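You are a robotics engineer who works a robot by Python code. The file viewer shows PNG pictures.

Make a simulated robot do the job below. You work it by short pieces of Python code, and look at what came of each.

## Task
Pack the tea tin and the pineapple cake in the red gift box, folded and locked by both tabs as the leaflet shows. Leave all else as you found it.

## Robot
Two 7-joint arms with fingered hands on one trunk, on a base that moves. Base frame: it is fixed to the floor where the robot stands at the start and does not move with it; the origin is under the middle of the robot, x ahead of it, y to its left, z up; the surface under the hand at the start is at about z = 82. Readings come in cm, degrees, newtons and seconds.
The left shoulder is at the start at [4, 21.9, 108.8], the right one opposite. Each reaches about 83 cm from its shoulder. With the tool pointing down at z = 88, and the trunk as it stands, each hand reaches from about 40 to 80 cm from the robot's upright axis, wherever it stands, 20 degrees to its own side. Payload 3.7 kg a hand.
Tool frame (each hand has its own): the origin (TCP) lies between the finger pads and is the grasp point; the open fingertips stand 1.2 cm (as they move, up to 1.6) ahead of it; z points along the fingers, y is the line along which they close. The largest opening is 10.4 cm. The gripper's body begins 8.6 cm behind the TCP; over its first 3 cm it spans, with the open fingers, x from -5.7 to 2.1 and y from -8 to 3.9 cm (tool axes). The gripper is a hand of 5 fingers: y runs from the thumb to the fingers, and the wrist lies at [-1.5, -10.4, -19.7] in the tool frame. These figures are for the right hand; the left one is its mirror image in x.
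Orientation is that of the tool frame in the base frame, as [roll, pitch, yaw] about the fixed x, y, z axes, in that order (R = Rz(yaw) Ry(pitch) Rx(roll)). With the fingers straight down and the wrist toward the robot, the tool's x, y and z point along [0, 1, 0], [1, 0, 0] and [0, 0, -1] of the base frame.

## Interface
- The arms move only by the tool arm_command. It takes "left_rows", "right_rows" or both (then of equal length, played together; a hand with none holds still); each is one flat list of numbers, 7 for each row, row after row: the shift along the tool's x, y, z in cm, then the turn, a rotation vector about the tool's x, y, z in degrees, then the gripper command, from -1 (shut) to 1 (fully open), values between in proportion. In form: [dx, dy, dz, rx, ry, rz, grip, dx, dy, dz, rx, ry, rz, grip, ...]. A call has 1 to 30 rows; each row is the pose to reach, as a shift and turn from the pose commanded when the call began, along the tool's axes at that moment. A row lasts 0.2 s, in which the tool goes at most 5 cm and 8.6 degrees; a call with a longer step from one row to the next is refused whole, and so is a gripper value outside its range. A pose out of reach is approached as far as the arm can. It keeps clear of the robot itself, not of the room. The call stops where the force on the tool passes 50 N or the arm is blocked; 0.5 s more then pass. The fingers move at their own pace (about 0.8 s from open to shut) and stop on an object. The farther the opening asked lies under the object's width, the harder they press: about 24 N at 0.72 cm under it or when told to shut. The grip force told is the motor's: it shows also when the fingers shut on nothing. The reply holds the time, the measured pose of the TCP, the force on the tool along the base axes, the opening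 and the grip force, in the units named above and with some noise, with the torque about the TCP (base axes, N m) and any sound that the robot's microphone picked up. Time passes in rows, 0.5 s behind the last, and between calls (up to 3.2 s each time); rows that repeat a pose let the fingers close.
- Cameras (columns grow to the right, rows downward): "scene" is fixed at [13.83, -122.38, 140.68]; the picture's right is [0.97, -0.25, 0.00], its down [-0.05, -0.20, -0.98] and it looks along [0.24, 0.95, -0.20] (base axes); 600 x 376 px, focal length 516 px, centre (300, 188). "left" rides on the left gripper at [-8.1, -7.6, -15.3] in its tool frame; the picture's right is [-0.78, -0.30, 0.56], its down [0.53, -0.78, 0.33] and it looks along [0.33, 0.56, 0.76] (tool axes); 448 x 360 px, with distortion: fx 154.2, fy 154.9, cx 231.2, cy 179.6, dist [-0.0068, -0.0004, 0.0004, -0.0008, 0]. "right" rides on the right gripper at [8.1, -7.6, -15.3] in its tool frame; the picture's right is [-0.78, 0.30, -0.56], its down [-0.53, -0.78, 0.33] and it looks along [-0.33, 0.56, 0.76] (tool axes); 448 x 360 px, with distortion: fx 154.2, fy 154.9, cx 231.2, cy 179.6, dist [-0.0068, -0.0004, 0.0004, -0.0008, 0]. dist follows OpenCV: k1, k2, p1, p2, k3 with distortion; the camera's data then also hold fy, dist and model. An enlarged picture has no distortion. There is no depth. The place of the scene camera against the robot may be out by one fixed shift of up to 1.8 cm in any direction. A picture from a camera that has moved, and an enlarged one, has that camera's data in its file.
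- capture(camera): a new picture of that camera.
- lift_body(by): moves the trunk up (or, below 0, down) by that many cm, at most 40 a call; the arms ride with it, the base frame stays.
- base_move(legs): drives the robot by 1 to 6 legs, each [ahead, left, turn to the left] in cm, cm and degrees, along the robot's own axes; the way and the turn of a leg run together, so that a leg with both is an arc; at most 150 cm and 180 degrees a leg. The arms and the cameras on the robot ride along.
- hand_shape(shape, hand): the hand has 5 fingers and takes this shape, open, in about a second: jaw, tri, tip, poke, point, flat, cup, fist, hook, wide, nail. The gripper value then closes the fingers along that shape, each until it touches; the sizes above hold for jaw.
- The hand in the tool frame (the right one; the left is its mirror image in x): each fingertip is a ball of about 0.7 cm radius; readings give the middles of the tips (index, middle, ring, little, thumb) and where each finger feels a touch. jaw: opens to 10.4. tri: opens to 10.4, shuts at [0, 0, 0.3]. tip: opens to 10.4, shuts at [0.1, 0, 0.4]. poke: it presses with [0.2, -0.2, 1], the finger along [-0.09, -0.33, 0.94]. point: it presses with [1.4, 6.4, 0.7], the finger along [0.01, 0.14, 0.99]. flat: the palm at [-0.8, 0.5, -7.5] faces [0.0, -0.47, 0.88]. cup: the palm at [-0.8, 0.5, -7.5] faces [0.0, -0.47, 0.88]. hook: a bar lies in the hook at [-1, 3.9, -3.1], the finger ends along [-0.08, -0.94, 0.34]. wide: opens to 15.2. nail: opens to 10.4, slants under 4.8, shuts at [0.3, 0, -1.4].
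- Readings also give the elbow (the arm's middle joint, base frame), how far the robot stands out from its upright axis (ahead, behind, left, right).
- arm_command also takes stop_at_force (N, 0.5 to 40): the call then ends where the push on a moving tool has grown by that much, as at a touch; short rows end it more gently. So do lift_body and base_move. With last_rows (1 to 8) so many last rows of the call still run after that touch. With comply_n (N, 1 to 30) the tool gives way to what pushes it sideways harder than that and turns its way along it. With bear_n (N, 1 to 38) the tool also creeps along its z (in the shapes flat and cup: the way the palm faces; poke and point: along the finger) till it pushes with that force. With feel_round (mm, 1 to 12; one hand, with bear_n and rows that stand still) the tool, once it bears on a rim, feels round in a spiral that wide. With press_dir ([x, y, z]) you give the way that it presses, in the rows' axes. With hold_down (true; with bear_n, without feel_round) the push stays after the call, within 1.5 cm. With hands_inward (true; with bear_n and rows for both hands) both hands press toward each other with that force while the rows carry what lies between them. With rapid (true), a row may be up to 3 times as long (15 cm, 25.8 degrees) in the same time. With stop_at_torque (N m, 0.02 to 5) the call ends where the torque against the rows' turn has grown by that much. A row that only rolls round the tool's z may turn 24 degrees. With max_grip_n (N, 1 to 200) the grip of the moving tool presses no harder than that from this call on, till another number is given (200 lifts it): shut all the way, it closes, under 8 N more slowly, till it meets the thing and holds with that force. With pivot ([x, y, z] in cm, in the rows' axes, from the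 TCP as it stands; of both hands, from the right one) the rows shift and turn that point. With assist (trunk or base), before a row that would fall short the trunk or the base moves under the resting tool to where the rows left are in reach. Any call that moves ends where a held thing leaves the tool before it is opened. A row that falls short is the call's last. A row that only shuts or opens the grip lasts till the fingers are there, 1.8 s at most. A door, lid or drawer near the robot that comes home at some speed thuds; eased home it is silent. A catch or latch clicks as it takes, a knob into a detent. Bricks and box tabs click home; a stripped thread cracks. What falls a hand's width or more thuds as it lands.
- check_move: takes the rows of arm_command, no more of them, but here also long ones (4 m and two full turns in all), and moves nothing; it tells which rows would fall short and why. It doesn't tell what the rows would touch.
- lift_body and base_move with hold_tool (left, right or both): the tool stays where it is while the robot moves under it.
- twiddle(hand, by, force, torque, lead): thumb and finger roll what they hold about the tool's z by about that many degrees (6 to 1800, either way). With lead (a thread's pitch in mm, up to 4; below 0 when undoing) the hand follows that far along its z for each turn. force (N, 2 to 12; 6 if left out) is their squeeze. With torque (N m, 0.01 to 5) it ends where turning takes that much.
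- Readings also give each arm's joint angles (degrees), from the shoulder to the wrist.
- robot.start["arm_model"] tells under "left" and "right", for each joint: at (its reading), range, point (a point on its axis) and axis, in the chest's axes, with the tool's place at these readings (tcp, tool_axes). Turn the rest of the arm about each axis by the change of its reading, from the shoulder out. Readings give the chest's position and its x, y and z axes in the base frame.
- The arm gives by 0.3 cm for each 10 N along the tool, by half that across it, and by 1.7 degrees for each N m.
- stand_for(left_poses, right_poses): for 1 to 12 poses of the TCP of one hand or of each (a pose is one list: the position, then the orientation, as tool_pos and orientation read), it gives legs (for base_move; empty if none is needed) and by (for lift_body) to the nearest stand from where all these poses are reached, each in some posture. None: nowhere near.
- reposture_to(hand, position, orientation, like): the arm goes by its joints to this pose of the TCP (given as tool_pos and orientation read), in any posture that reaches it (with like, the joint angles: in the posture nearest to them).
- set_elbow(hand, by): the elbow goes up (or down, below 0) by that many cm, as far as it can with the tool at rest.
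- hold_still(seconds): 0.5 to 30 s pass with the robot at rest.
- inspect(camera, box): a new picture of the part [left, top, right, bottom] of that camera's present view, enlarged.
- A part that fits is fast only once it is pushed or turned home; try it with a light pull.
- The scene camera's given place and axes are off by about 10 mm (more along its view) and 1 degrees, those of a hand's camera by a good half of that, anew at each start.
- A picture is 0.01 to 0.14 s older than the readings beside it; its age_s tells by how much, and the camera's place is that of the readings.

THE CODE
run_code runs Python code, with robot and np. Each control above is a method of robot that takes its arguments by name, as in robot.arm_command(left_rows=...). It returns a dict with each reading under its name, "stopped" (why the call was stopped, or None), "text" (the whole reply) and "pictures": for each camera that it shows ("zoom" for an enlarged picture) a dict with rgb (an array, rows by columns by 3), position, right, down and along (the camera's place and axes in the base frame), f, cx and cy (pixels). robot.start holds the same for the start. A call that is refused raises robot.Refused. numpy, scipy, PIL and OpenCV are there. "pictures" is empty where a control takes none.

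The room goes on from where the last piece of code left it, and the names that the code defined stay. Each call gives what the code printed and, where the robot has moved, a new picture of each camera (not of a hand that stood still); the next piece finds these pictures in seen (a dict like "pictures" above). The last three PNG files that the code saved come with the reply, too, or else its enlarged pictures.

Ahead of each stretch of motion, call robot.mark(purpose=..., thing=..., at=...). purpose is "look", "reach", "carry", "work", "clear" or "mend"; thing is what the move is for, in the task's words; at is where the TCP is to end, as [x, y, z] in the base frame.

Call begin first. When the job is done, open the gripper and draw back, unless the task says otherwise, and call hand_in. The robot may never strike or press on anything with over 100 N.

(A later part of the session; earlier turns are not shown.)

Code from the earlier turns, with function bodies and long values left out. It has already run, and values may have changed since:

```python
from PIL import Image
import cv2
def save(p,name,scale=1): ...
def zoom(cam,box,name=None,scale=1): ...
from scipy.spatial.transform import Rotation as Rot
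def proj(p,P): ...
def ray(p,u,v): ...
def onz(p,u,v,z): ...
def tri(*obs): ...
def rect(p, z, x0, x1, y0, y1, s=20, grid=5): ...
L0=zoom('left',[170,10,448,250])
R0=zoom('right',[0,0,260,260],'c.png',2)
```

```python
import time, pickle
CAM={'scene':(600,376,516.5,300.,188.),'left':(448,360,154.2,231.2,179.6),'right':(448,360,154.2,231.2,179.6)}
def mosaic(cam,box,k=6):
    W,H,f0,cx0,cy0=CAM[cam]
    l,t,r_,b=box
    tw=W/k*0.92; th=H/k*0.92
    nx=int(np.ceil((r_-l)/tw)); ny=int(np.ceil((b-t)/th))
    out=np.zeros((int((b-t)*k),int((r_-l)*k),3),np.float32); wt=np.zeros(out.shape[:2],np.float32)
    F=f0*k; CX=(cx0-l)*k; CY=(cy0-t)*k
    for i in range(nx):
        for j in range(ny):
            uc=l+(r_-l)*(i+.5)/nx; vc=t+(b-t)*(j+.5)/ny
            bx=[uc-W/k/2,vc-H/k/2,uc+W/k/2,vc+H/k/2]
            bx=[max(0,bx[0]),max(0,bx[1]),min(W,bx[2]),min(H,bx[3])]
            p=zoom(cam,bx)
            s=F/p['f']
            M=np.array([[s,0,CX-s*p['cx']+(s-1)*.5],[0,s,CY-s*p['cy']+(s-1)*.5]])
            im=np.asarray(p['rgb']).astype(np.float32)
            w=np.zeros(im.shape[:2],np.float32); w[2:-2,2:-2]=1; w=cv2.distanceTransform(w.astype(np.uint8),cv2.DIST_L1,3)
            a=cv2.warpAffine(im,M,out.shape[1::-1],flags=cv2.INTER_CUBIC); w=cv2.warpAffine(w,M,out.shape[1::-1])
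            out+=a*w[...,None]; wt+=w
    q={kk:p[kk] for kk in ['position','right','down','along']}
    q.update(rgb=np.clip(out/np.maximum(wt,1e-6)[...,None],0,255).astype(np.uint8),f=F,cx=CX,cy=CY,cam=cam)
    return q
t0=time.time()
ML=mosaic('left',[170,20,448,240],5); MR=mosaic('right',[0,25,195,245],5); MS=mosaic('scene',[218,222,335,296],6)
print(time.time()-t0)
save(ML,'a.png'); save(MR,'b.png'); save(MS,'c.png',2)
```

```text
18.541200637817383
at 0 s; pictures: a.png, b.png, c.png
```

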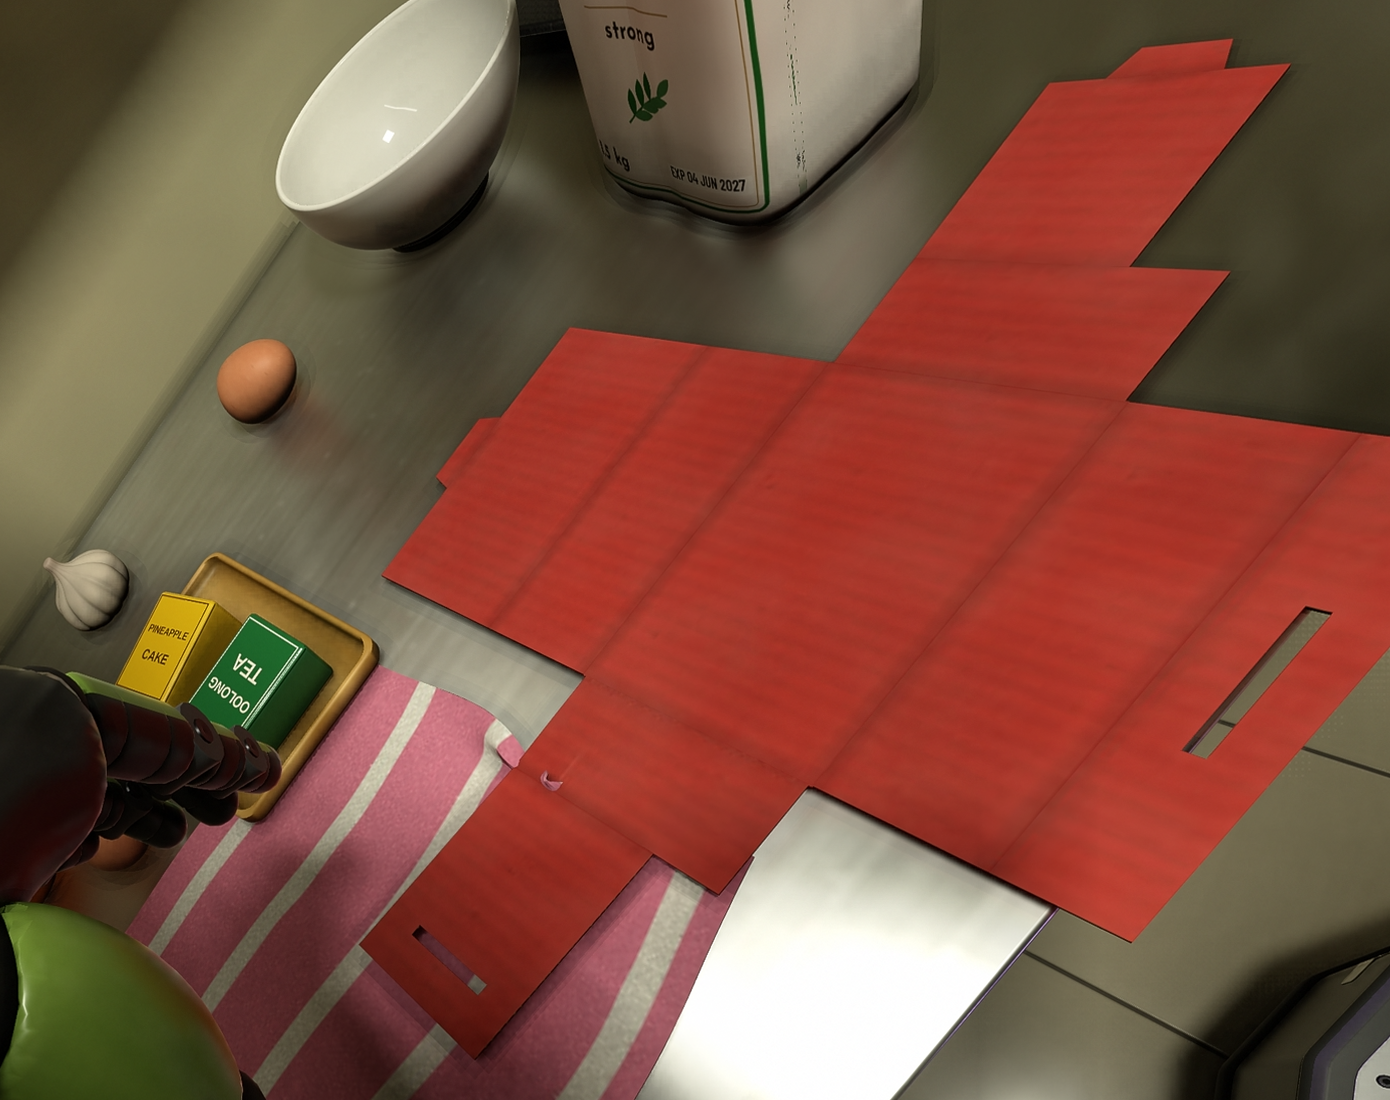

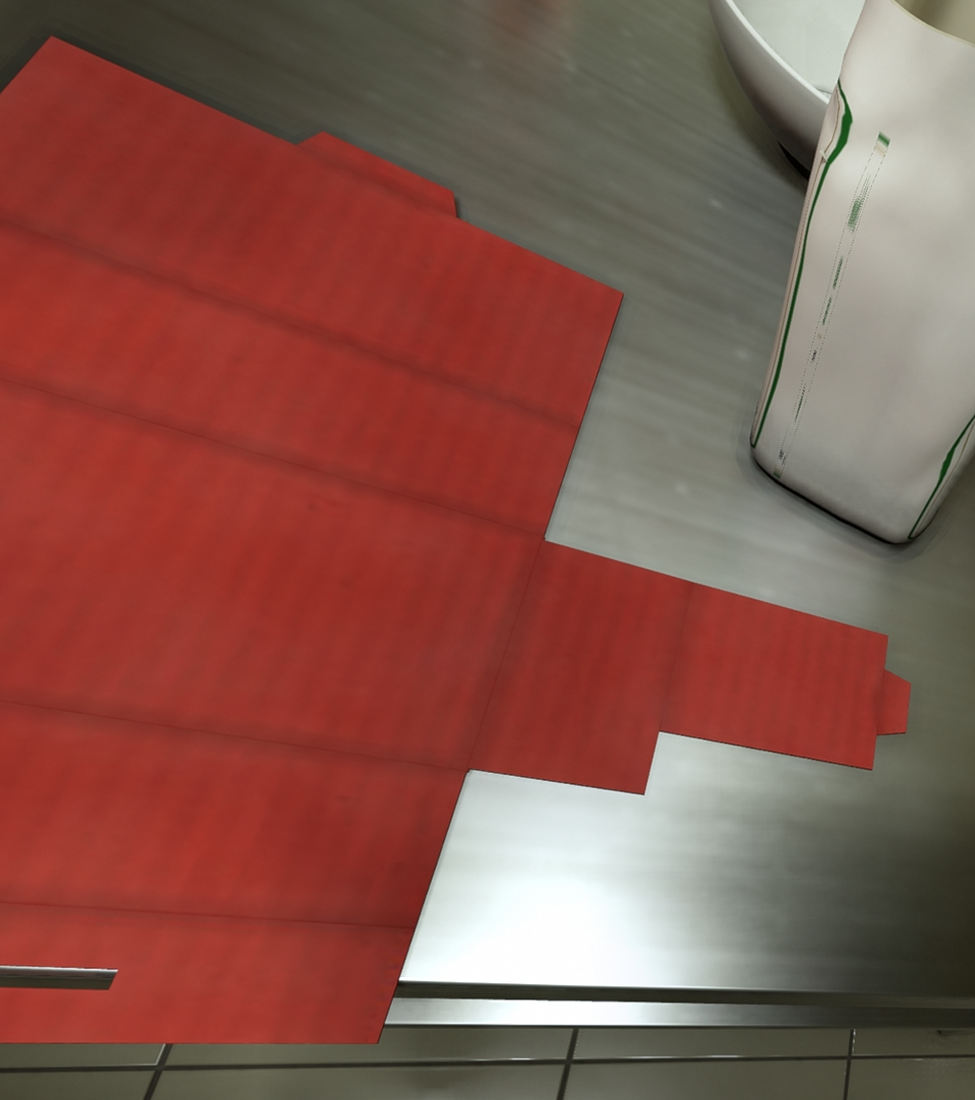

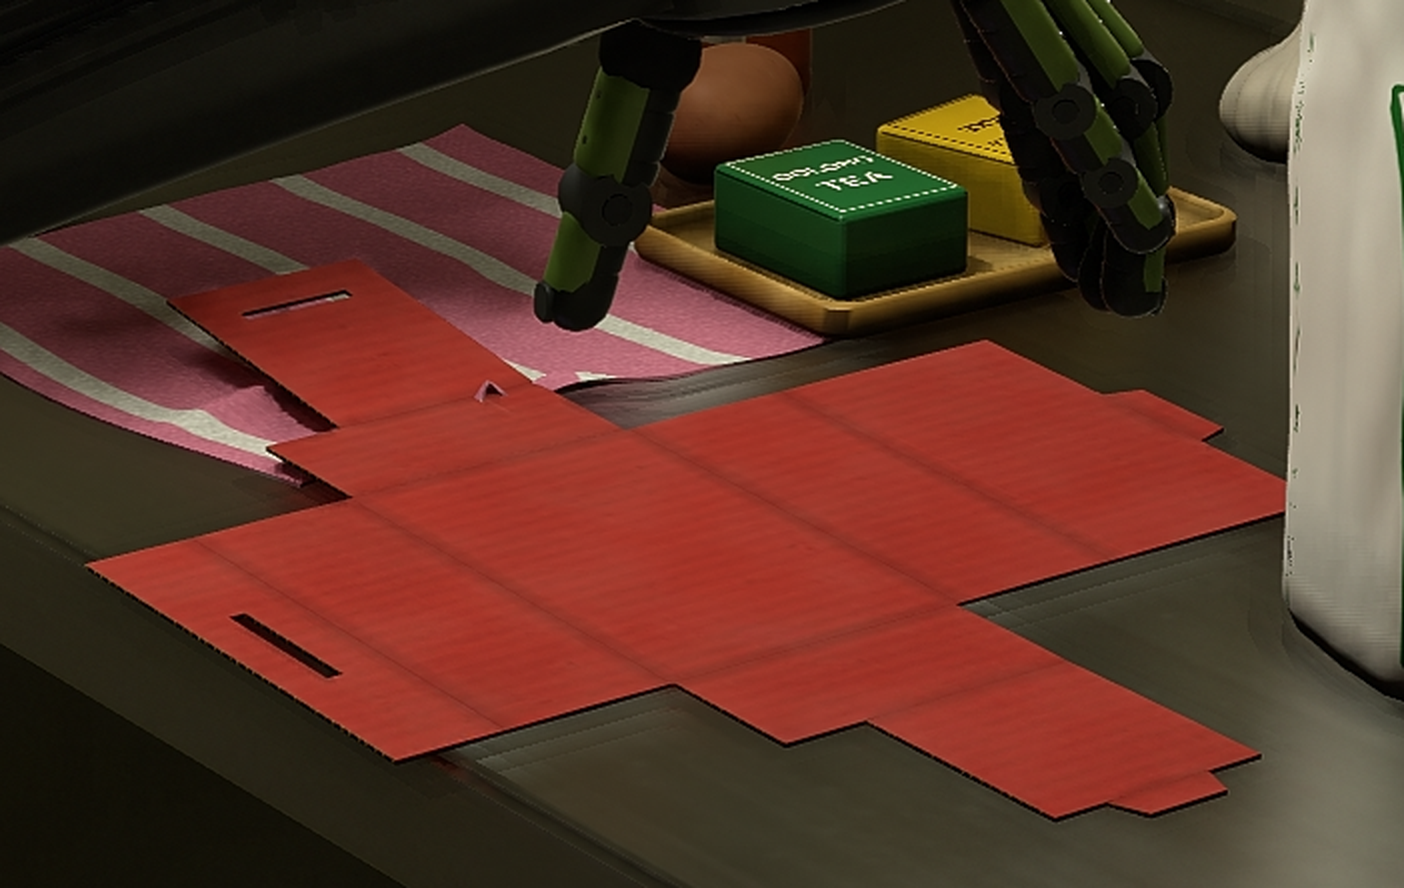

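```python
from scipy.optimize import least_squares
obsL=dict(FBR=(835,361),FFR=(1127,401),FBL=(584,676),FFL=(808,786),RWF=(1230,271),RWN=(1130,266),RFF=(1290,64),RFB=(1049,84),RTbF=(1227,68),RTtF=(1232,39),RTtB=(1141,48),RTbB=(1108,78),RWB=(915,258),
 LidR=(571,327),LidL=(384,575),BTbR=(500,417),BTtR=(480,419),BTtL=(438,479),BTbL=(447,487),BWR=(708,345),BWL=(497,633),LWF=(719,893),LWN=(652,855),LWB=(519,766),LFB=(360,944),LFF=(475,1058),
 LS0B=(420,926),LS1B=(413,934),LS1F=(479,996),LS0F=(488,987),LipL=(1131,941),FWL=(995,872),FWR=(1362,433),FS0R=(1306,607),FS1R=(1333,612),FS1L=(1205,757),FS0L=(1183,750))
obsR=dict(LidL=(51,37),LidR=(623,294),BTbL=(296,146),BTtL=(323,132),BTtR=(453,192),BTbR=(458,217),FBR=(545,540),FFR=(469,770),RWF=(644,794),RWN=(660,731),RFF=(872,769),RFB=(888,636),RTbB=(885,670),RTtB=(910,684),RTtF=(907,733),RTbF=(877,735),LipR=(379,1043),FWR=(412,927),BWR=(581,429),RWB=(692,582),FS0R=(118,970),FS1R=(111,990))
obsS=dict(FBL=(622,429),FBR=(957,603),FFR=(675,683),FFL=(351,497),RWF=(786,743),RWN=(868,720),RFF=(1056,818),RFB=(1261,754),RTbB=(1211,770),RTtB=(1227,790),RTtF=(1151,814),RTbF=(1109,802),LidL=(988,340),BTbL=(1104,394),BTtL=(1142,390),BTtR=(1223,428),BTbR=(1202,439),LipL=(86,565),LipR=(396,759),LWF=(267,447),LWN=(337,427),LWB=(532,381),LFB=(358,260),LFF=(168,301),LS1F=(243,313),LS1B=(345,290),LS0B=(353,295),LS0F=(248,319),FS1L=(231,617),FS0L=(244,613),FS0R=(342,672),FS1R=(329,677))
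obsS={k:(v[0]/2,v[1]/2) for k,v in obsS.items()}
G0=dict(a=4.6,b=7.5,hl=4.7,hr=4.8,hf=4.9,hb=5.0,n=2.6,ll=9.5,lr=7.4,lip=3.3,lid=7.6,tl=1.4,rtb=1.6,rtt=1.2,btb=2.2,btt=1.7,ls0=7.3,ls1=7.9,lsw=1.8,fs0=1.5,fs1=2.0,fsw=2.4)
S0=dict(x=43.,y=31.5,z=82.2,yaw=22.,lw=0,lf=0,rw=0,rf=0,rt=0,fw=0,fl=0,bw=0,bl=0,bt=0,roll=0,pitch=0)
def chain(base,lens,angs,s):
    # returns (out,z) of the point s along the last panel
    o=base; z=0; A=0
    for L,an in zip(list(lens)+[s],angs):
        A+=np.radians(an); o+=L*np.cos(A); z+=L*np.sin(A)
    return o,z
def boxR(S): return Rot.from_euler('xyz',[S.get('roll',0),S.get('pitch',0),S['yaw']],degrees=True).as_matrix()
def model(G,S,local=False):
    a,b,n=G['a'],G['b'],G['n']; P={}
    P['FBL']=(a,b,0);P['FBR']=(a,-b,0);P['FFR']=(-a,-b,0);P['FFL']=(-a,b,0)
    um=n/2
    def side(nm,u,sg,lens,angs,s):
        o,z=chain(b,lens,angs,s); P[nm]=(u,sg*o,z)
    def fb(nm,v,sg,lens,angs,s):
        o,z=chain(a,lens,angs,s); P[nm]=(sg*o,v,z)
    for nm,u in [('F',-a),('N',-a+n),('B',a)]:
        side('RW'+nm,u,-1,[],[S['rw']],G['hr']); side('LW'+nm,u,1,[],[S['lw']],G['hl'])
    for nm,u,sg in [('F',-a+n,-1),('B',a,1)]:
        side('RF'+nm,u,-1,[G['hr']],[S['rw'],S['rf']],G['lr']); side('LF'+nm,u,1,[G['hl']],[S['lw'],S['lf']],G['ll'])
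        side('RTb'+nm,um+sg*G['rtb'],-1,[G['hr']],[S['rw'],S['rf']],G['lr'])
        side('RTt'+nm,um+sg*G['rtt'],-1,[G['hr'],G['lr']],[S['rw'],S['rf'],S['rt']],G['tl'])
        side('LS0'+nm,um+sg*G['lsw'],1,[G['hl']],[S['lw'],S['lf']],G['ls0']); side('LS1'+nm,um+sg*G['lsw'],1,[G['hl']],[S['lw'],S['lf']],G['ls1'])
    for nm,sg in [('L',1),('R',-1)]:
        fb('FW'+nm,sg*b,-1,[],[S['fw']],G['hf']); fb('Lip'+nm,sg*b,-1,[G['hf']],[S['fw'],S['fl']],G['lip'])
        fb('FS0'+nm,sg*G['fsw'],-1,[G['hf']],[S['fw'],S['fl']],G['fs0']); fb('FS1'+nm,sg*G['fsw'],-1,[G['hf']],[S['fw'],S['fl']],G['fs1'])
        fb('BW'+nm,sg*b,1,[],[S['bw']],G['hb']); fb('Lid'+nm,sg*b,1,[G['hb']],[S['bw'],S['bl']],G['lid'])
        fb('BTb'+nm,sg*G['btb'],1,[G['hb']],[S['bw'],S['bl']],G['lid']); fb('BTt'+nm,sg*G['btt'],1,[G['hb'],G['lid']],[S['bw'],S['bl'],S['bt']],G['tl'])
    if local: return {k:np.array(v,float) for k,v in P.items()}
    R=boxR(S); t=np.array([S['x'],S['y'],S['z']])
    return {k:R@np.array(v,float)+t for k,v in P.items()}
def corr(p,c):
    # c: shift (cm) and turn (deg) in the camera's axes
    A=np.stack([p['right'],p['down'],p['along']],1).astype(float)
    U,_,Vt=np.linalg.svd(A); A=U@Vt
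    B=A@Rot.from_rotvec(np.radians(c[3:6])).as_matrix()
    q=dict(p); q['position']=np.asarray(p['position'])+A@np.asarray(c[:3]); q['right'],q['down'],q['along']=B[:,0],B[:,1],B[:,2]
    return q
gk=list(G0); sk=list(S0)
def unpack(x):
    G=dict(zip(gk,x[:len(gk)])); S=dict(zip(sk,x[len(gk):len(gk)+len(sk)])); c=x[len(gk)+len(sk):].reshape(3,6); return G,S,c
def res(x):
    G,S,c=unpack(x); P=model(G,S); r=[]
    for p,o,cc,sg in [(ML,obsL,c[0],1.2),(MR,obsR,c[1],1.2),(MS,obsS,c[2],.6)]:
        q=corr(p,cc); ks=list(o)
        r+=list(((proj(q,[P[k] for k in ks])-np.array([o[k] for k in ks]))/sg).ravel())
    for i in range(2): r+=list(c[i,:3]/.4)+list(c[i,3:]/.45)
    r+=list(c[2,:3]/1.3)+list(c[2,3:]/.8)
    r+=[S['roll']/.1,S['pitch']/.1]
    return np.array(r)
x0=np.r_[[G0[k] for k in gk],[S0[k] for k in sk],np.zeros(18)]
sol=least_squares(res,x0,loss='soft_l1'); G,S,cc=unpack(sol.x)
sd=np.sqrt(np.diag(np.linalg.inv(sol.jac.T@sol.jac)))
print({k:round(v,2) for k,v in G.items()}); print({k:(round(v,2),round(s,2)) for (k,v),s in zip(S.items(),sd[len(gk):])}); print(cc.round(2)); print(np.sqrt(np.mean(sol.fun**2)),np.abs(sol.fun).max())
P=model(G,S)
for k in P: print(k,P[k].round(2),end='; ')
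```

```text
{'a': np.float64(4.48), 'b': np.float64(7.64), 'hl': np.float64(4.61), 'hr': np.float64(4.78), 'hf': np.float64(5.11), 'hb': np.float64(5.36), 'n': np.float64(2.48), 'll': np.float64(9.54), 'lr': np.float64(7.64), 'lip': np.float64(3.22), 'lid': np.float64(7.53), 'tl': np.float64(1.16), 'rtb': np.float64(1.6), 'rtt': np.float64(1.2), 'btb': np.float64(2.19), 'btt': np.float64(1.81), 'ls0': np.float64(7.42), 'ls1': np.float64(7.84), 'lsw': np.float64(1.8), 'fs0': np.float64(1.5), 'fs1': np.float64(1.95), 'fsw': np.float64(2.39)}
{'x': (np.float64(42.99), np.float64(0.37)), 'y': (np.float64(31.24), np.float64(0.39)), 'z': (np.float64(82.65), np.float64(0.4)), 'yaw': (np.float64(23.72), np.float64(0.41)), 'lw': (np.float64(0.43), np.float64(0.5)), 'lf': (np.float64(5.16), np.float64(0.61)), 'rw': (np.float64(0.54), np.float64(0.41)), 'rf': (np.float64(0.76), np.float64(0.5)), 'rt': (np.float64(-0.25), np.float64(1.23)), 'fw': (np.float64(0.1), np.float64(0.56)), 'fl': (np.float64(0.02), np.float64(1.42)), 'bw': (np.float64(-1.02), np.float64(1.13)), 'bl': (np.float64(1.66), np.float64(1.91)), 'bt': (np.float64(-1.44), np.float64(1.71)), 'roll': (np.float64(0.18), np.float64(0.27)), 'pitch': (np.float64(-0.02), np.float64(0.1))}
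[[ 0.31 -0.03 -0.05  0.49  0.28 -0.9 ]
 [-0.15 -0.27  0.04 -0.32  0.69 -1.25]
 [-1.05 -4.59 -0.45 -1.39 -0.04 -1.06]]
1.1764809975741828 5.759811976702357
FBL [44.02 40.04 82.68]; FBR [50.16 26.05 82.63]; FFR [41.97 22.45 82.63]; FFL [35.83 36.43 82.68]; RWF [43.89 18.07 82.66]; LWF [33.97 40.66 82.73]; RWN [46.16 19.07 82.66]; LWN [36.24 41.65 82.73]; RWB [52.09 21.67 82.66]; LWB [42.17 44.26 82.73]; RFF [49.23 12.08 82.81]; LFF [32.42 50.34 83.69]; RTbF [50.73 12.74 82.81]; RTtF [51.56 11.84 82.83]; LS0F [34.59 48.99 83.47]; LS1F [34.42 49.38 83.52]; RFB [55.16 14.68 82.81]; LFB [38.35 52.95 83.69]; RTbB [53.66 14.03 82.81]; RTtB [53.76 12.8  82.83]; LS0B [37.88 50.43 83.47]; LS1B [37.71 50.82 83.52]; FWL [31.15 34.38 82.68]; LipL [28.21 33.09 82.69]; FS0L [31.89 28.97 82.67]; FS1L [31.48 28.79 82.67]; BWL [48.93 42.19 82.59]; LidL [55.82 45.22 82.68]; BTbL [58.02 40.23 82.66]; BTtL [59.23 40.35 82.64]; FWR [37.3  20.4  82.64]; LipR [34.35 19.1  82.64]; FS0R [33.81 24.6  82.65]; FS1R [33.4  24.42 82.66]; BWR [55.07 28.21 82.54]; LidR [61.97 31.24 82.63]; BTbR [59.78 36.23 82.64]; BTtR [60.69 37.04 82.63];
at 0 s; pictures: none, as the robot has not moved
```

```python
def res2(x):
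    r=res(x); r[-2:]*=.1/3; return r
sol=least_squares(res2,sol.x,loss='soft_l1'); G,S,cc=unpack(sol.x)
sd=np.sqrt(np.diag(np.linalg.inv(sol.jac.T@sol.jac)))
def fm(d): return ' '.join('%s=%.2f'%(k,v) for k,v in d.items())
print(fm(G)); print(' '.join('%s=%.2f(%.2f)'%(k,v,s) for (k,v),s in zip(S.items(),sd[len(gk):]))); print(cc.round(2)); print(np.sqrt(np.mean(sol.fun**2)),np.abs(sol.fun).max())
P=model(G,S)
for p,o,c_ in [(ML,obsL,cc[0]),(MR,obsR,cc[1]),(MS,obsS,cc[2])]:
    q=corr(p,c_); print([(k,(proj(q,P[k])[0]-o[k]).round(1).tolist()) for k in o if np.abs(proj(q,P[k])[0]-o[k]).max()>(2 if p is not MS else 1)])
for k in P: print(k,P[k].round(2),end='; ')
cL,cR,cS=corr(ML,cc[0]),corr(MR,cc[1]),corr(MS,cc[2])
print()
# table edge: intersect the planes through the edge line of two cameras
def plane(p,a,b):
    o,d1=ray(p,*a); _,d2=ray(p,*b); n=np.cross(d1,d2); n/=np.linalg.norm(n); return n,n@o
pl=[plane(cL,(1053,908),(892,1099)),plane(cR,(402,979),(970,993)),plane(cS,(2/2,507/2),(650/2,880/2))]
for y in [0,20,40]:
    A=np.array([[n[0],n[2]] for n,d in pl]); bb=np.array([d-n[1]*y for n,d in pl]); s_,*_=np.linalg.lstsq(A,bb,rcond=None); print(y,s_,A@s_-bb)
```

```text
a=4.47 b=7.64 hl=4.61 hr=4.78 hf=5.11 hb=5.37 n=2.48 ll=9.54 lr=7.64 lip=3.21 lid=7.53 tl=1.16 rtb=1.60 rtt=1.20 btb=2.18 btt=1.81 ls0=7.41 ls1=7.84 lsw=1.79 fs0=1.50 fs1=1.94 fsw=2.39
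x=42.92(0.39) y=31.87(0.38) z=82.71(0.46) yaw=23.48(0.31) lw=0.22(0.48) lf=5.30(0.59) rw=0.76(0.40) rf=0.58(0.49) rt=-0.23(1.24) fw=0.19(0.55) fl=0.03(1.42) bw=-1.00(1.10) bl=1.43(1.85) bt=-1.05(1.71) roll=1.53(0.33) pitch=-0.44(0.40)
[[ 0.05 -0.15 -0.24  0.1  -0.51  0.05]
 [-0.34 -0.1   0.23 -0.16 -0.25 -0.41]
 [-1.36 -1.15 -0.51 -0.17  0.09 -0.51]]
1.1067774466580393 5.620759963173707
[('FBL', [3.2, 0.1]), ('RFF', [2.1, -0.8]), ('RTbF', [-3.1, 0.6]), ('RTbB', [-3.1, 0.0]), ('LidL', [-2.5, 0.7]), ('BTtL', [-1.4, -2.0]), ('BWL', [-6.7, -3.6]), ('LWB', [-3.6, 0.9]), ('FWL', [-6.5, 0.2]), ('FS1R', [-2.1, 0.1])]
[('FWR', [4.5, 1.3])]
[('FBL', [1.3, 0.3]), ('FFL', [1.3, 0.3]), ('RWN', [-1.0, -0.3]), ('LWN', [2.0, 0.4]), ('LS1F', [-1.1, 0.3])]
FBL [43.99 40.66 82.95]; FBR [50.07 26.65 82.54]; FFR [41.86 23.09 82.48]; FFL [35.78 37.09 82.89]; RWF [43.77 18.7  82.41]; LWF [33.94 41.32 83.03]; RWN [46.04 19.69 82.43]; LWN [36.21 42.31 83.05]; RWB [51.98 22.27 82.48]; LWB [42.15 44.89 83.09]; RFF [49.09 12.68 82.41]; LFF [32.43 50.99 84.22]; RTbF [50.58 13.33 82.42]; RTtF [51.41 12.43 82.41]; LS0F [34.6  49.63 83.97]; LS1F [34.43 50.01 84.02]; RFB [55.02 15.26 82.46]; LFB [38.37 53.56 84.27]; RTbB [53.52 14.61 82.44]; RTtB [53.62 13.38 82.43]; LS0B [37.89 51.06 83.99]; LS1B [37.72 51.44 84.05]; FWL [31.09 35.05 82.86]; LipL [28.15 33.78 82.85]; FS0L [31.81 29.64 82.72]; FS1L [31.4  29.47 82.72]; BWL [48.91 42.8  82.9 ]; LidL [55.81 45.79 83.01]; BTbL [57.99 40.8  82.87]; BTtL [59.2  40.91 82.85]; FWR [37.17 21.05 82.45]; LipR [34.23 19.77 82.44]; FS0R [33.71 25.27 82.59]; FS1R [33.3  25.09 82.59]; BWR [54.99 28.79 82.49]; LidR [61.9  31.79 82.61]; BTbR [59.73 36.79 82.75]; BTtR [60.64 37.6  82.76]; 
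0 [45.01504436 81.57233524] [ 0.08601475  0.09415585 -0.01209979]
20 [36.0872754  81.72790618] [ 0.0381778   0.04179125 -0.00537051]
40 [27.15950644 81.88347712] [-0.00965914 -0.01057336  0.00135876]
at 0 s; pictures: none, as the robot has not moved
```

```python
def cub(x):
    cx,cy,z0,yaw,la,lb,h=x; R=Rot.from_euler('z',yaw,degrees=True).as_matrix(); o={}
    for n1,s1 in [('N',-1),('F',1)]:
        for n2,s2 in [('L',1),('R',-1)]:
            for n3,s3 in [('t',1),('b',0)]:
                o[n1+n2+n3]=np.array([cx,cy,z0])+R@np.array([s1*la/2,s2*lb/2,s3*h])
    return o
def fitcub(obs,x0,z0=None,zs=.3):
    def f(x):
        o=cub(x); r=[]
        for p,k,u,v,sg in obs: r+=list((proj(p,o[k])[0]-(u,v))/sg)
        if z0 is not None: r.append((x[2]-z0)/zs)
        return r
    s=least_squares(f,x0); print(s.x.round(2),np.round(s.fun,1)); return s.x
tin=fitcub([(cL,'FRt',251,612,1.5),(cL,'NRt',306,645,1.5),(cL,'NRb',334,672,1.5)]+[(cS,k,u/2,v/2,1) for k,u,v in [('NLt',713,165),('NRt',843,217),('FRt',970,191),('FLt',840,139),('NRb',845,298),('NLb',715,251),('FRb',968,269)]],[55,55,82.5,23,5,6.5,3])
cake=fitcub([(cL,'FRt',165,591,1.5),(cL,'NRt',215,602,1.5),(cL,'NLt',167,703,1.5),(cL,'FLt',116,684,2)]+[(cS,k,u/2,v/2,1) for k,u,v in [('NLt',876,131),('FLt',975,94),('NRb',1040,246)]],[62,59,82.5,23,4,6.5,3],tin[2],.1)
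def toB(Pw,S_=None):
    S_=S_ or S; R=Rot.from_euler('z',S_['yaw'],degrees=True).as_matrix(); return (np.asarray(Pw)-np.array([S_['x'],S_['y'],0]))@R
for nm,a,b in [('trayNR',(380,655),(836,318)),('trayFR',(215,553),(1236,212))]:
    X,e=tri((cL,*a),(cS,b[0]/2,b[1]/2)); print(nm,X.round(1),e,toB(X).round(1))
print('tin',toB(tin[:3]).round(1),'cake',toB(cake[:3]).round(1))
sL=corr(robot.start['pictures']['left'],cc[0]); sS=corr(robot.start['pictures']['scene'],cc[2]); sR=corr(robot.start['pictures']['right'],cc[1])
print('egg2',toB(onz(cS,735/2,110/2,84.3)).round(1),onz(cS,735/2,110/2,84.3).round(1), tri((cS,735/2,110/2),(cL,110,840)))
print('bottle',onz(sL,100,180,100),onz(sL,100,180,95))
for u,v in [(752,445),(775,482),(900,545),(925,520)]: print('flour',toB(onz(cR,u,v,82.4)).round(1))
zoom('left',[60,130,260,330],'a.png',2)
zoom('scene',[180,130,380,290],'b.png',2)
save(robot.start['pictures']['scene'],'c.png',2)
```

```text
[53.32 54.09 83.05 24.75  4.83  6.45  2.59] [ 0.   0.7 -0.2  0.5  0.4 -1.   0.8  0.8  0.3  0.3 -0.2 -1.4 -0.3 -0.1
 -0.9  1.3 -0.2 -1.7  0.5  0.5]
[59.46 57.77 83.1  38.27  4.93  6.29  2.54] [-0.8  0.3  1.3 -0.8 -0.5  0.2  0.1  1.3  1.3 -0.6 -0.1  0.4 -0.8  0.3
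  0.5]
trayNR [51.6 47.7 83.2] [0.18, 0.18] [14.2 11.1 83.2]
trayFR [65.7 53.8 83.7] [0.07, 0.07] [29.7 11.  83.7]
tin [18.4 16.2 83. ] cake [25.5 17.2 83.1]
egg2 [22.5 27.6 84.3] [52.6 66.1 84.3] (array([52.26619413, 66.19601838, 83.93914778]), [0.47, 0.47])
bottle [ 58.66177482  81.81971905 100.        ] [73.20081667 99.82577857 95.        ]
flour [ 12.2 -13.4  82.4]
flour [ 10.6 -14.5  82.4]
flour [  9.6 -20.1  82.4]
flour [ 11.5 -21.1  82.4]
at 0 s; pictures: a.png, b.png, c.png
```

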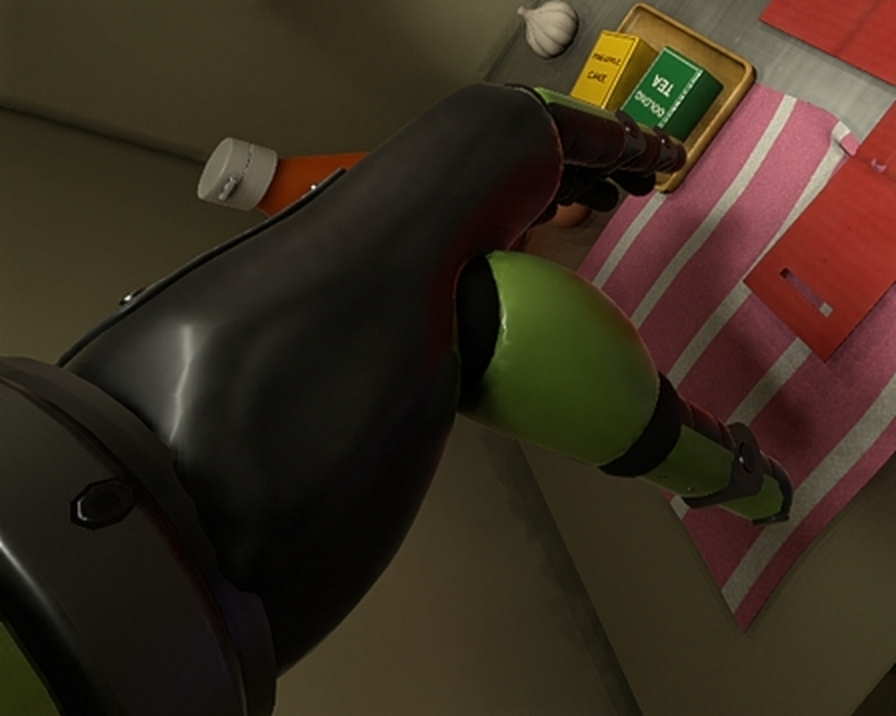

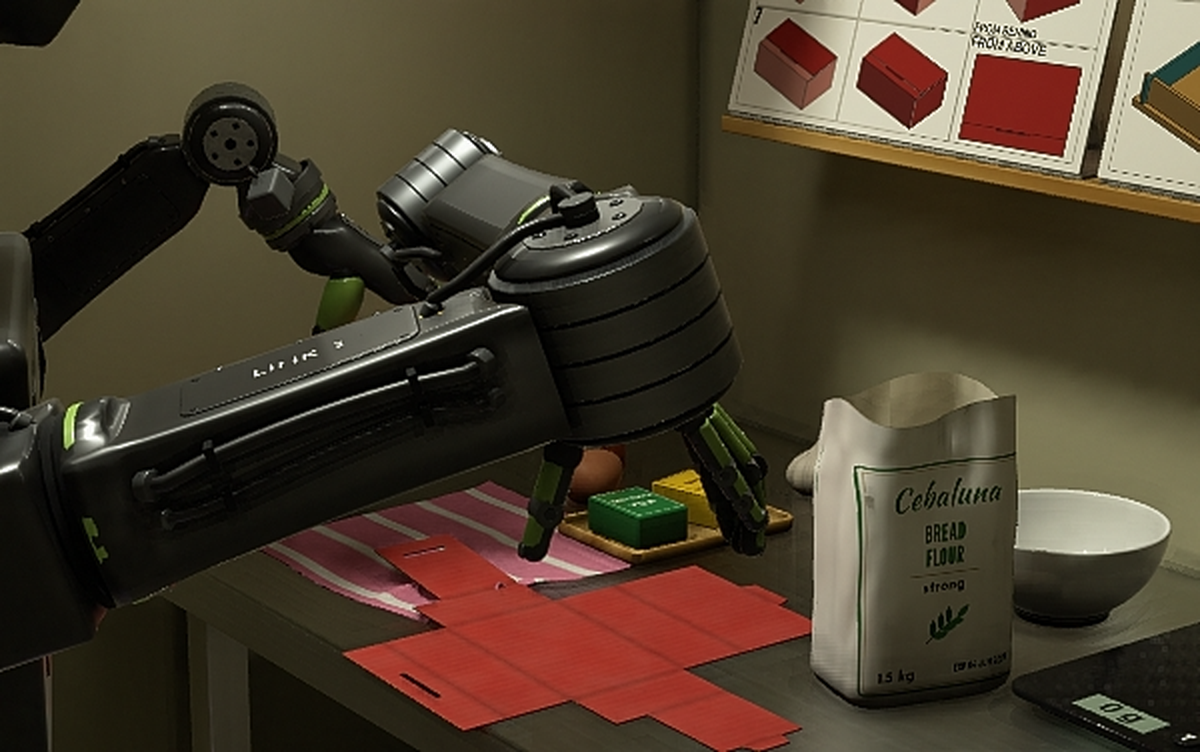

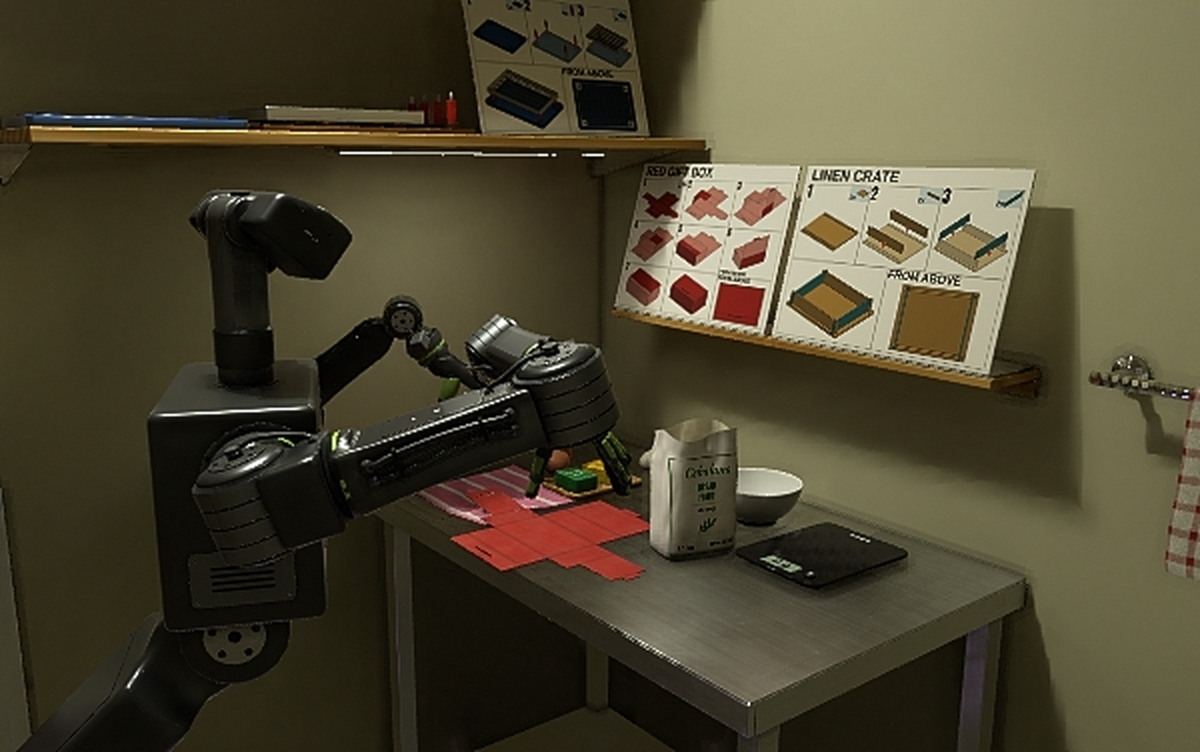

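```python
Z=corr(zoom('left',[60,130,260,330]),cc[0])
for u,v in [(530,460),(600,600),(685,710),(480,80)]: print('table left/back',toB(onz(Z,u/2,v/2,82.4)).round(1))
for u,v in [(672,500),(748,628)]: print('towel',toB(onz(Z,u/2,v/2,82.5)).round(1))
# bottle: ray of the cap in the left camera against the vertical plane of the scene ray
o,d=ray(Z,225/2,172/2); o2,d2=ray(cS,770/2,50/2); n=np.array([-d2[1],d2[0],0]); t=((o2-o)@n)/(d@n); print('bottle cap',(o+t*d).round(1),toB(o+t*d).round(1))
for u,v in [(1025,578),(740,497),(752,702),(385,515)]: print('table',toB(onz(sS,u/2,v/2,82.3)).round(1))
print('shelf left end',[ (z,toB(onz(sS,615/2,313/2,z)).round(1),toB(onz(sL,52,97,z)).round(1)) for z in (100,104,108,112)])
X,e=tri((sS,615/2,313/2),(sL,52,97)); print(X,e,toB(X))
for u,v in [(125,270),(60,295),(165,310)]: print('base',onz(sR,u,v,25).round(1),onz(sR,u,v,15).round(1))
o2,d2=ray(sS,695/2,420/2); t=(22-o2[1])/d2[1]; print('flour top',o2+t*d2)
print('robot',toB([0,0,0]).round(1),'left elbow',toB([-.4,51.6,98]).round(1))
Image.fromarray(rect(sL,82.4,0,110,0,110,8,10)).save('a.png')
```

```text
table left/back [10.5 42.  82.4]
table left/back [ 0.3 41.5 82.4]
table left/back [-6.6 39.6 82.4]
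table left/back [48.2 27.1 82.4]
towel [ 0.6 34.1 82.5]
towel [-6.4 34.2 82.5]
bottle cap [ 56.5  78.8 101.5] [ 31.2  37.7 101.5]
table [ 47.4 -55.3  82.3]
table [40.3 -4.  82.3]
table [-10.5 -56.1  82.3]
table [-15.6  25.   82.3]
shelf left end [(100, array([ 88.7,  93.3, 100. ]), array([-226.1,  -31.7,  100. ])), (104, array([ 71.7,  72.1, 104. ]), array([-149.4,  -14.8,  104. ])), (108, array([ 54.7,  50.9, 108. ]), array([-72.7,   2.1, 108. ])), (112, array([ 37.7,  29.6, 112. ]), array([  4.,  19., 112.]))]
[ 64.2136098   68.95915535 113.18150213] [0.41, 0.41] [ 34.3017419   25.53549385 113.18150213]
base [27.3  6.6 25. ] [26.5  5.8 15. ]
base [14.5 21.2 25. ] [12.3 21.9 15. ]
base [ 18.5 -17.4  25. ] [ 16.6 -21.   15. ]
flour top [ 64.41598718  22.         103.12594635]
robot [-52.1 -12.1   0. ] left elbow [-31.9  35.4  98. ]
at 0 s; pictures: a.png
```

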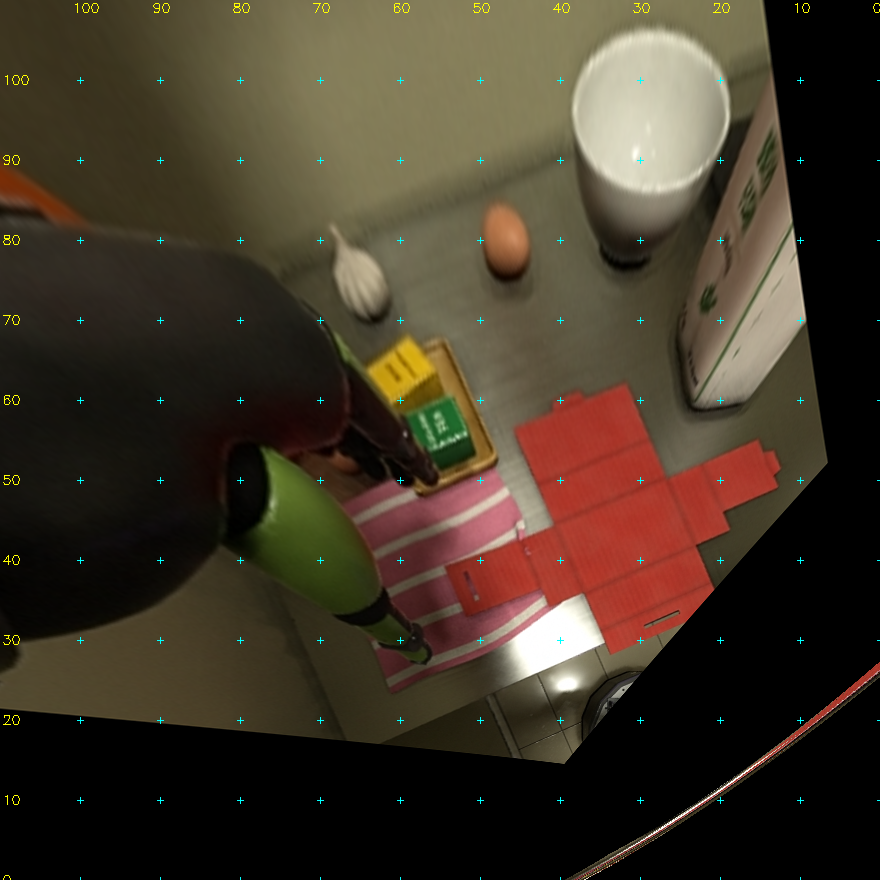

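```python
U=np.array([np.cos(np.radians(S['yaw'])),np.sin(np.radians(S['yaw'])),0]); V=np.array([-U[1],U[0],0]); O=np.array([S['x'],S['y'],0])
o,d=ray(sS,300,150); t=(48-(o-O)@U)/(d@U); print('room corner',toB(o+t*d).round(1))
for u,v in [(353,73),(12,67)]:
    o,d=ray(sS,u,v); print('high shelf',[toB(o+d*((vv-(o-O)@V)/(d@V))).round(0) for vv in (20,30,45)])
AM=robot.start['arm_model']
def Rrpy(o): return Rot.from_euler('xyz',o,degrees=True).as_matrix()
def fk(h,q,chest=None,cax=None):
    m=AM[h]; R=np.eye(3); t=np.zeros(3); pts=[]
    for i in range(7):
        p=R@np.array(m['point'][i])+t; a=R@np.array(m['axis'][i]); a/=np.linalg.norm(a); pts.append(p)
        Ri=Rot.from_rotvec(a*np.radians(q[i]-m['at'][i])).as_matrix()
        R=Ri@R; t=Ri@(t-p)+p
    T=R@np.array(m['tcp'])+t; A=R@np.array(m['tool_axes']).T
    if chest is None: chest=last['chest position']; cax=last['chest axes']
    C=np.array(cax).T; c=np.array(chest)
    return C@T+c,C@A,[C@p+c for p in pts]
last=robot.start
def ik(h,p,R,q0,chest=None,cax=None,w=.002):
    rg=np.array(AM[h]['range']); q0=np.clip(q0,rg[:,0]+2.1,rg[:,1]-2.1)
    def f(q):
        T,A,_=fk(h,q,chest,cax); return np.r_[T-p,Rot.from_matrix(A@R.T).as_rotvec()*20,(q-q0)*w]
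    s=least_squares(f,q0,bounds=(rg[:,0]+2,rg[:,1]-2)); return s.x,np.linalg.norm(s.fun[:6])
def W(u,v,z): return O+U*u+V*v+np.array([0,0,z])
def Rd(phi,tx=0,ty=0):
    # fingers down, tool y along box angle phi (0 = away, 90 = left); then turned about the tool's x and y
    return Rrpy([180,0,90+np.degrees(np.arctan2(U[1],U[0]))+phi])@Rot.from_euler('XY',[tx,ty],degrees=True).as_matrix()
def pose6(p,R): return [float(x) for x in np.r_[p,Rot.from_matrix(R).as_euler('xyz',degrees=True)]]
print(robot.stand_for(left_poses=[pose6(W(18.4,16.2,85),Rd(-89)),pose6(W(25.5,17.2,85),Rd(-75)),pose6(W(0,0,85),Rd(0)),pose6(W(1,22,84),Rd(-90))],right_poses=[pose6(W(1,-21,83),Rd(90)),pose6(W(1,0,88),Rd(90)),pose6(W(1,0,88),Rd(0)),pose6(W(19,0,83),Rd(0))])['text'])
for nm,p,R in [('tin',W(18.4,16.2,85),Rd(-89)),('cake',W(25.5,17.2,85),Rd(-75)),('place',W(0,0,85),Rd(0)),('flap',W(1,22,84),Rd(-90))]:
    q,e=ik('left',p,R,np.array(last['left_joint angles'])); T,A,pts=fk('left',q); print(nm,q.round(0),round(e,2),'elbow',toB(pts[3]).round(0),'wrist',toB(pts[5]).round(0))
```

```text
room corner [ 48.   47.8 111.8]
high shelf [array([ 52.,  20., 145.]), array([ 62.,  30., 145.]), array([ 76.,  45., 145.])]
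high shelf [array([-65.,  20., 144.]), array([-64.,  30., 144.]), array([-61.,  45., 145.])]
legs: [[7.5, 22.5, 0.0]]
by: 0.0
tin [-64. 122.  29.  51. 162. -65. -99.] 4.25 elbow [-14.  24. 115.] wrist [ 14.  25. 107.]
cake [ 80.  41.   8.   8.  35. -83. -94.] 4.26 elbow [-10.  16. 107.] wrist [ 18.  26. 105.]
place [-64. 110.  51. 129.  49. -71.  92.] 0.0 elbow [-18.  29. 113.] wrist [-10.   1. 105.]
flap [   5.   62.   24.   78.   94. -105.  -77.] 0.0 elbow [-26.  31.  95.] wrist [  3.  32. 104.]
at 0 s; pictures: scene
```

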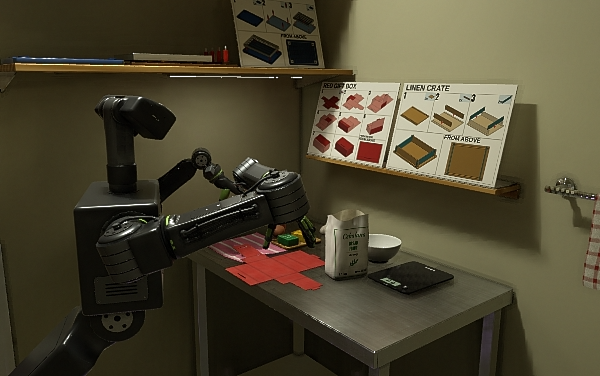

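```python
Z2=corr(zoom('left',[200,230,400,360],'a.png',2),cc[0])
print(Z2['rgb'].shape)
zoom('scene',[60,230,330,376],'b.png',2)
for h in ['left','right']:
    T,A,pts=fk(h,last[h+'_joint angles']); print(T.round(2),last[h+'_tool_pos'],[toB(p).round(0) for p in pts])
print(robot.start['text'])
```

```text
(358, 448, 3)
[33.69 49.45 96.04] [33.73, 49.66, 95.7] [array([-42.,   0., 109.]), array([-40.,   6., 109.]), array([-38.,  15., 105.]), array([-32.,  35.,  98.]), array([-24.,  33., 104.]), array([-10.,  25., 116.]), array([ -7.,  24., 111.])]
[42.12  5.46 98.85] [42.29, 5.68, 98.61] [array([-54., -28., 109.]), array([-57., -34., 109.]), array([-50., -39., 112.]), array([-31., -49., 119.]), array([-27., -40., 119.]), array([-21., -21., 119.]), array([-18., -22., 114.])]
clock: 0.0
left_tool_pos: [33.73, 49.66, 95.7]
left_orientation: [-180.0, 0.0, 89.8]
left_ft_force: [1.1, 0.0, 1.1]
left_ft_torque: [0.02, 0.01, 0.02]
left_width: 10.35
left_gripper_force: 0.1
left_shape: jaw
left_fingertips: [[-0.57, 5.76, 0.3], [1.1, 5.95, 0.38], [2.84, 6.05, -0.06], [4.31, 5.73, -1.92], [-0.01, -5.86, 0.21]]
left_joint angles: [-26.0, 65.6, 60.6, 116.6, 78.3, -90.8, 4.8]
left_elbow: [-0.41, 51.57, 97.79]
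right_tool_pos: [42.29, 5.68, 98.61]
right_orientation: [-180.0, 0.1, 90.0]
right_ft_force: [0.0, -1.0, 0.4]
right_ft_torque: [0.01, 0.04, -0.01]
right_width: 10.38
right_gripper_force: 0.1
right_shape: jaw
right_fingertips: [[0.52, 5.8, 0.34], [-1.08, 5.84, 0.35], [-2.78, 5.89, 0.05], [-4.32, 5.63, -1.86], [-0.01, -5.94, 0.14]]
right_joint angles: [108.4, 9.8, -89.1, 108.1, -108.2, 93.3, -82.4]
right_elbow: [33.94, -25.32, 118.66]
trunk travel left (down, up): [-32.5, 14.6]
robot x, y, heading: [-0.33, -0.07, -0.2]
stands out: [49.8, 38.7, 58.0, 30.4]
chest position: [0.05, 0.23, 108.79]
chest axes: [[1.0, 0.0, -0.0007], [0.0, 1.0, -0.0023], [0.0007, 0.0023, 1.0]]
at 0 s; pictures: a.png, b.png
```

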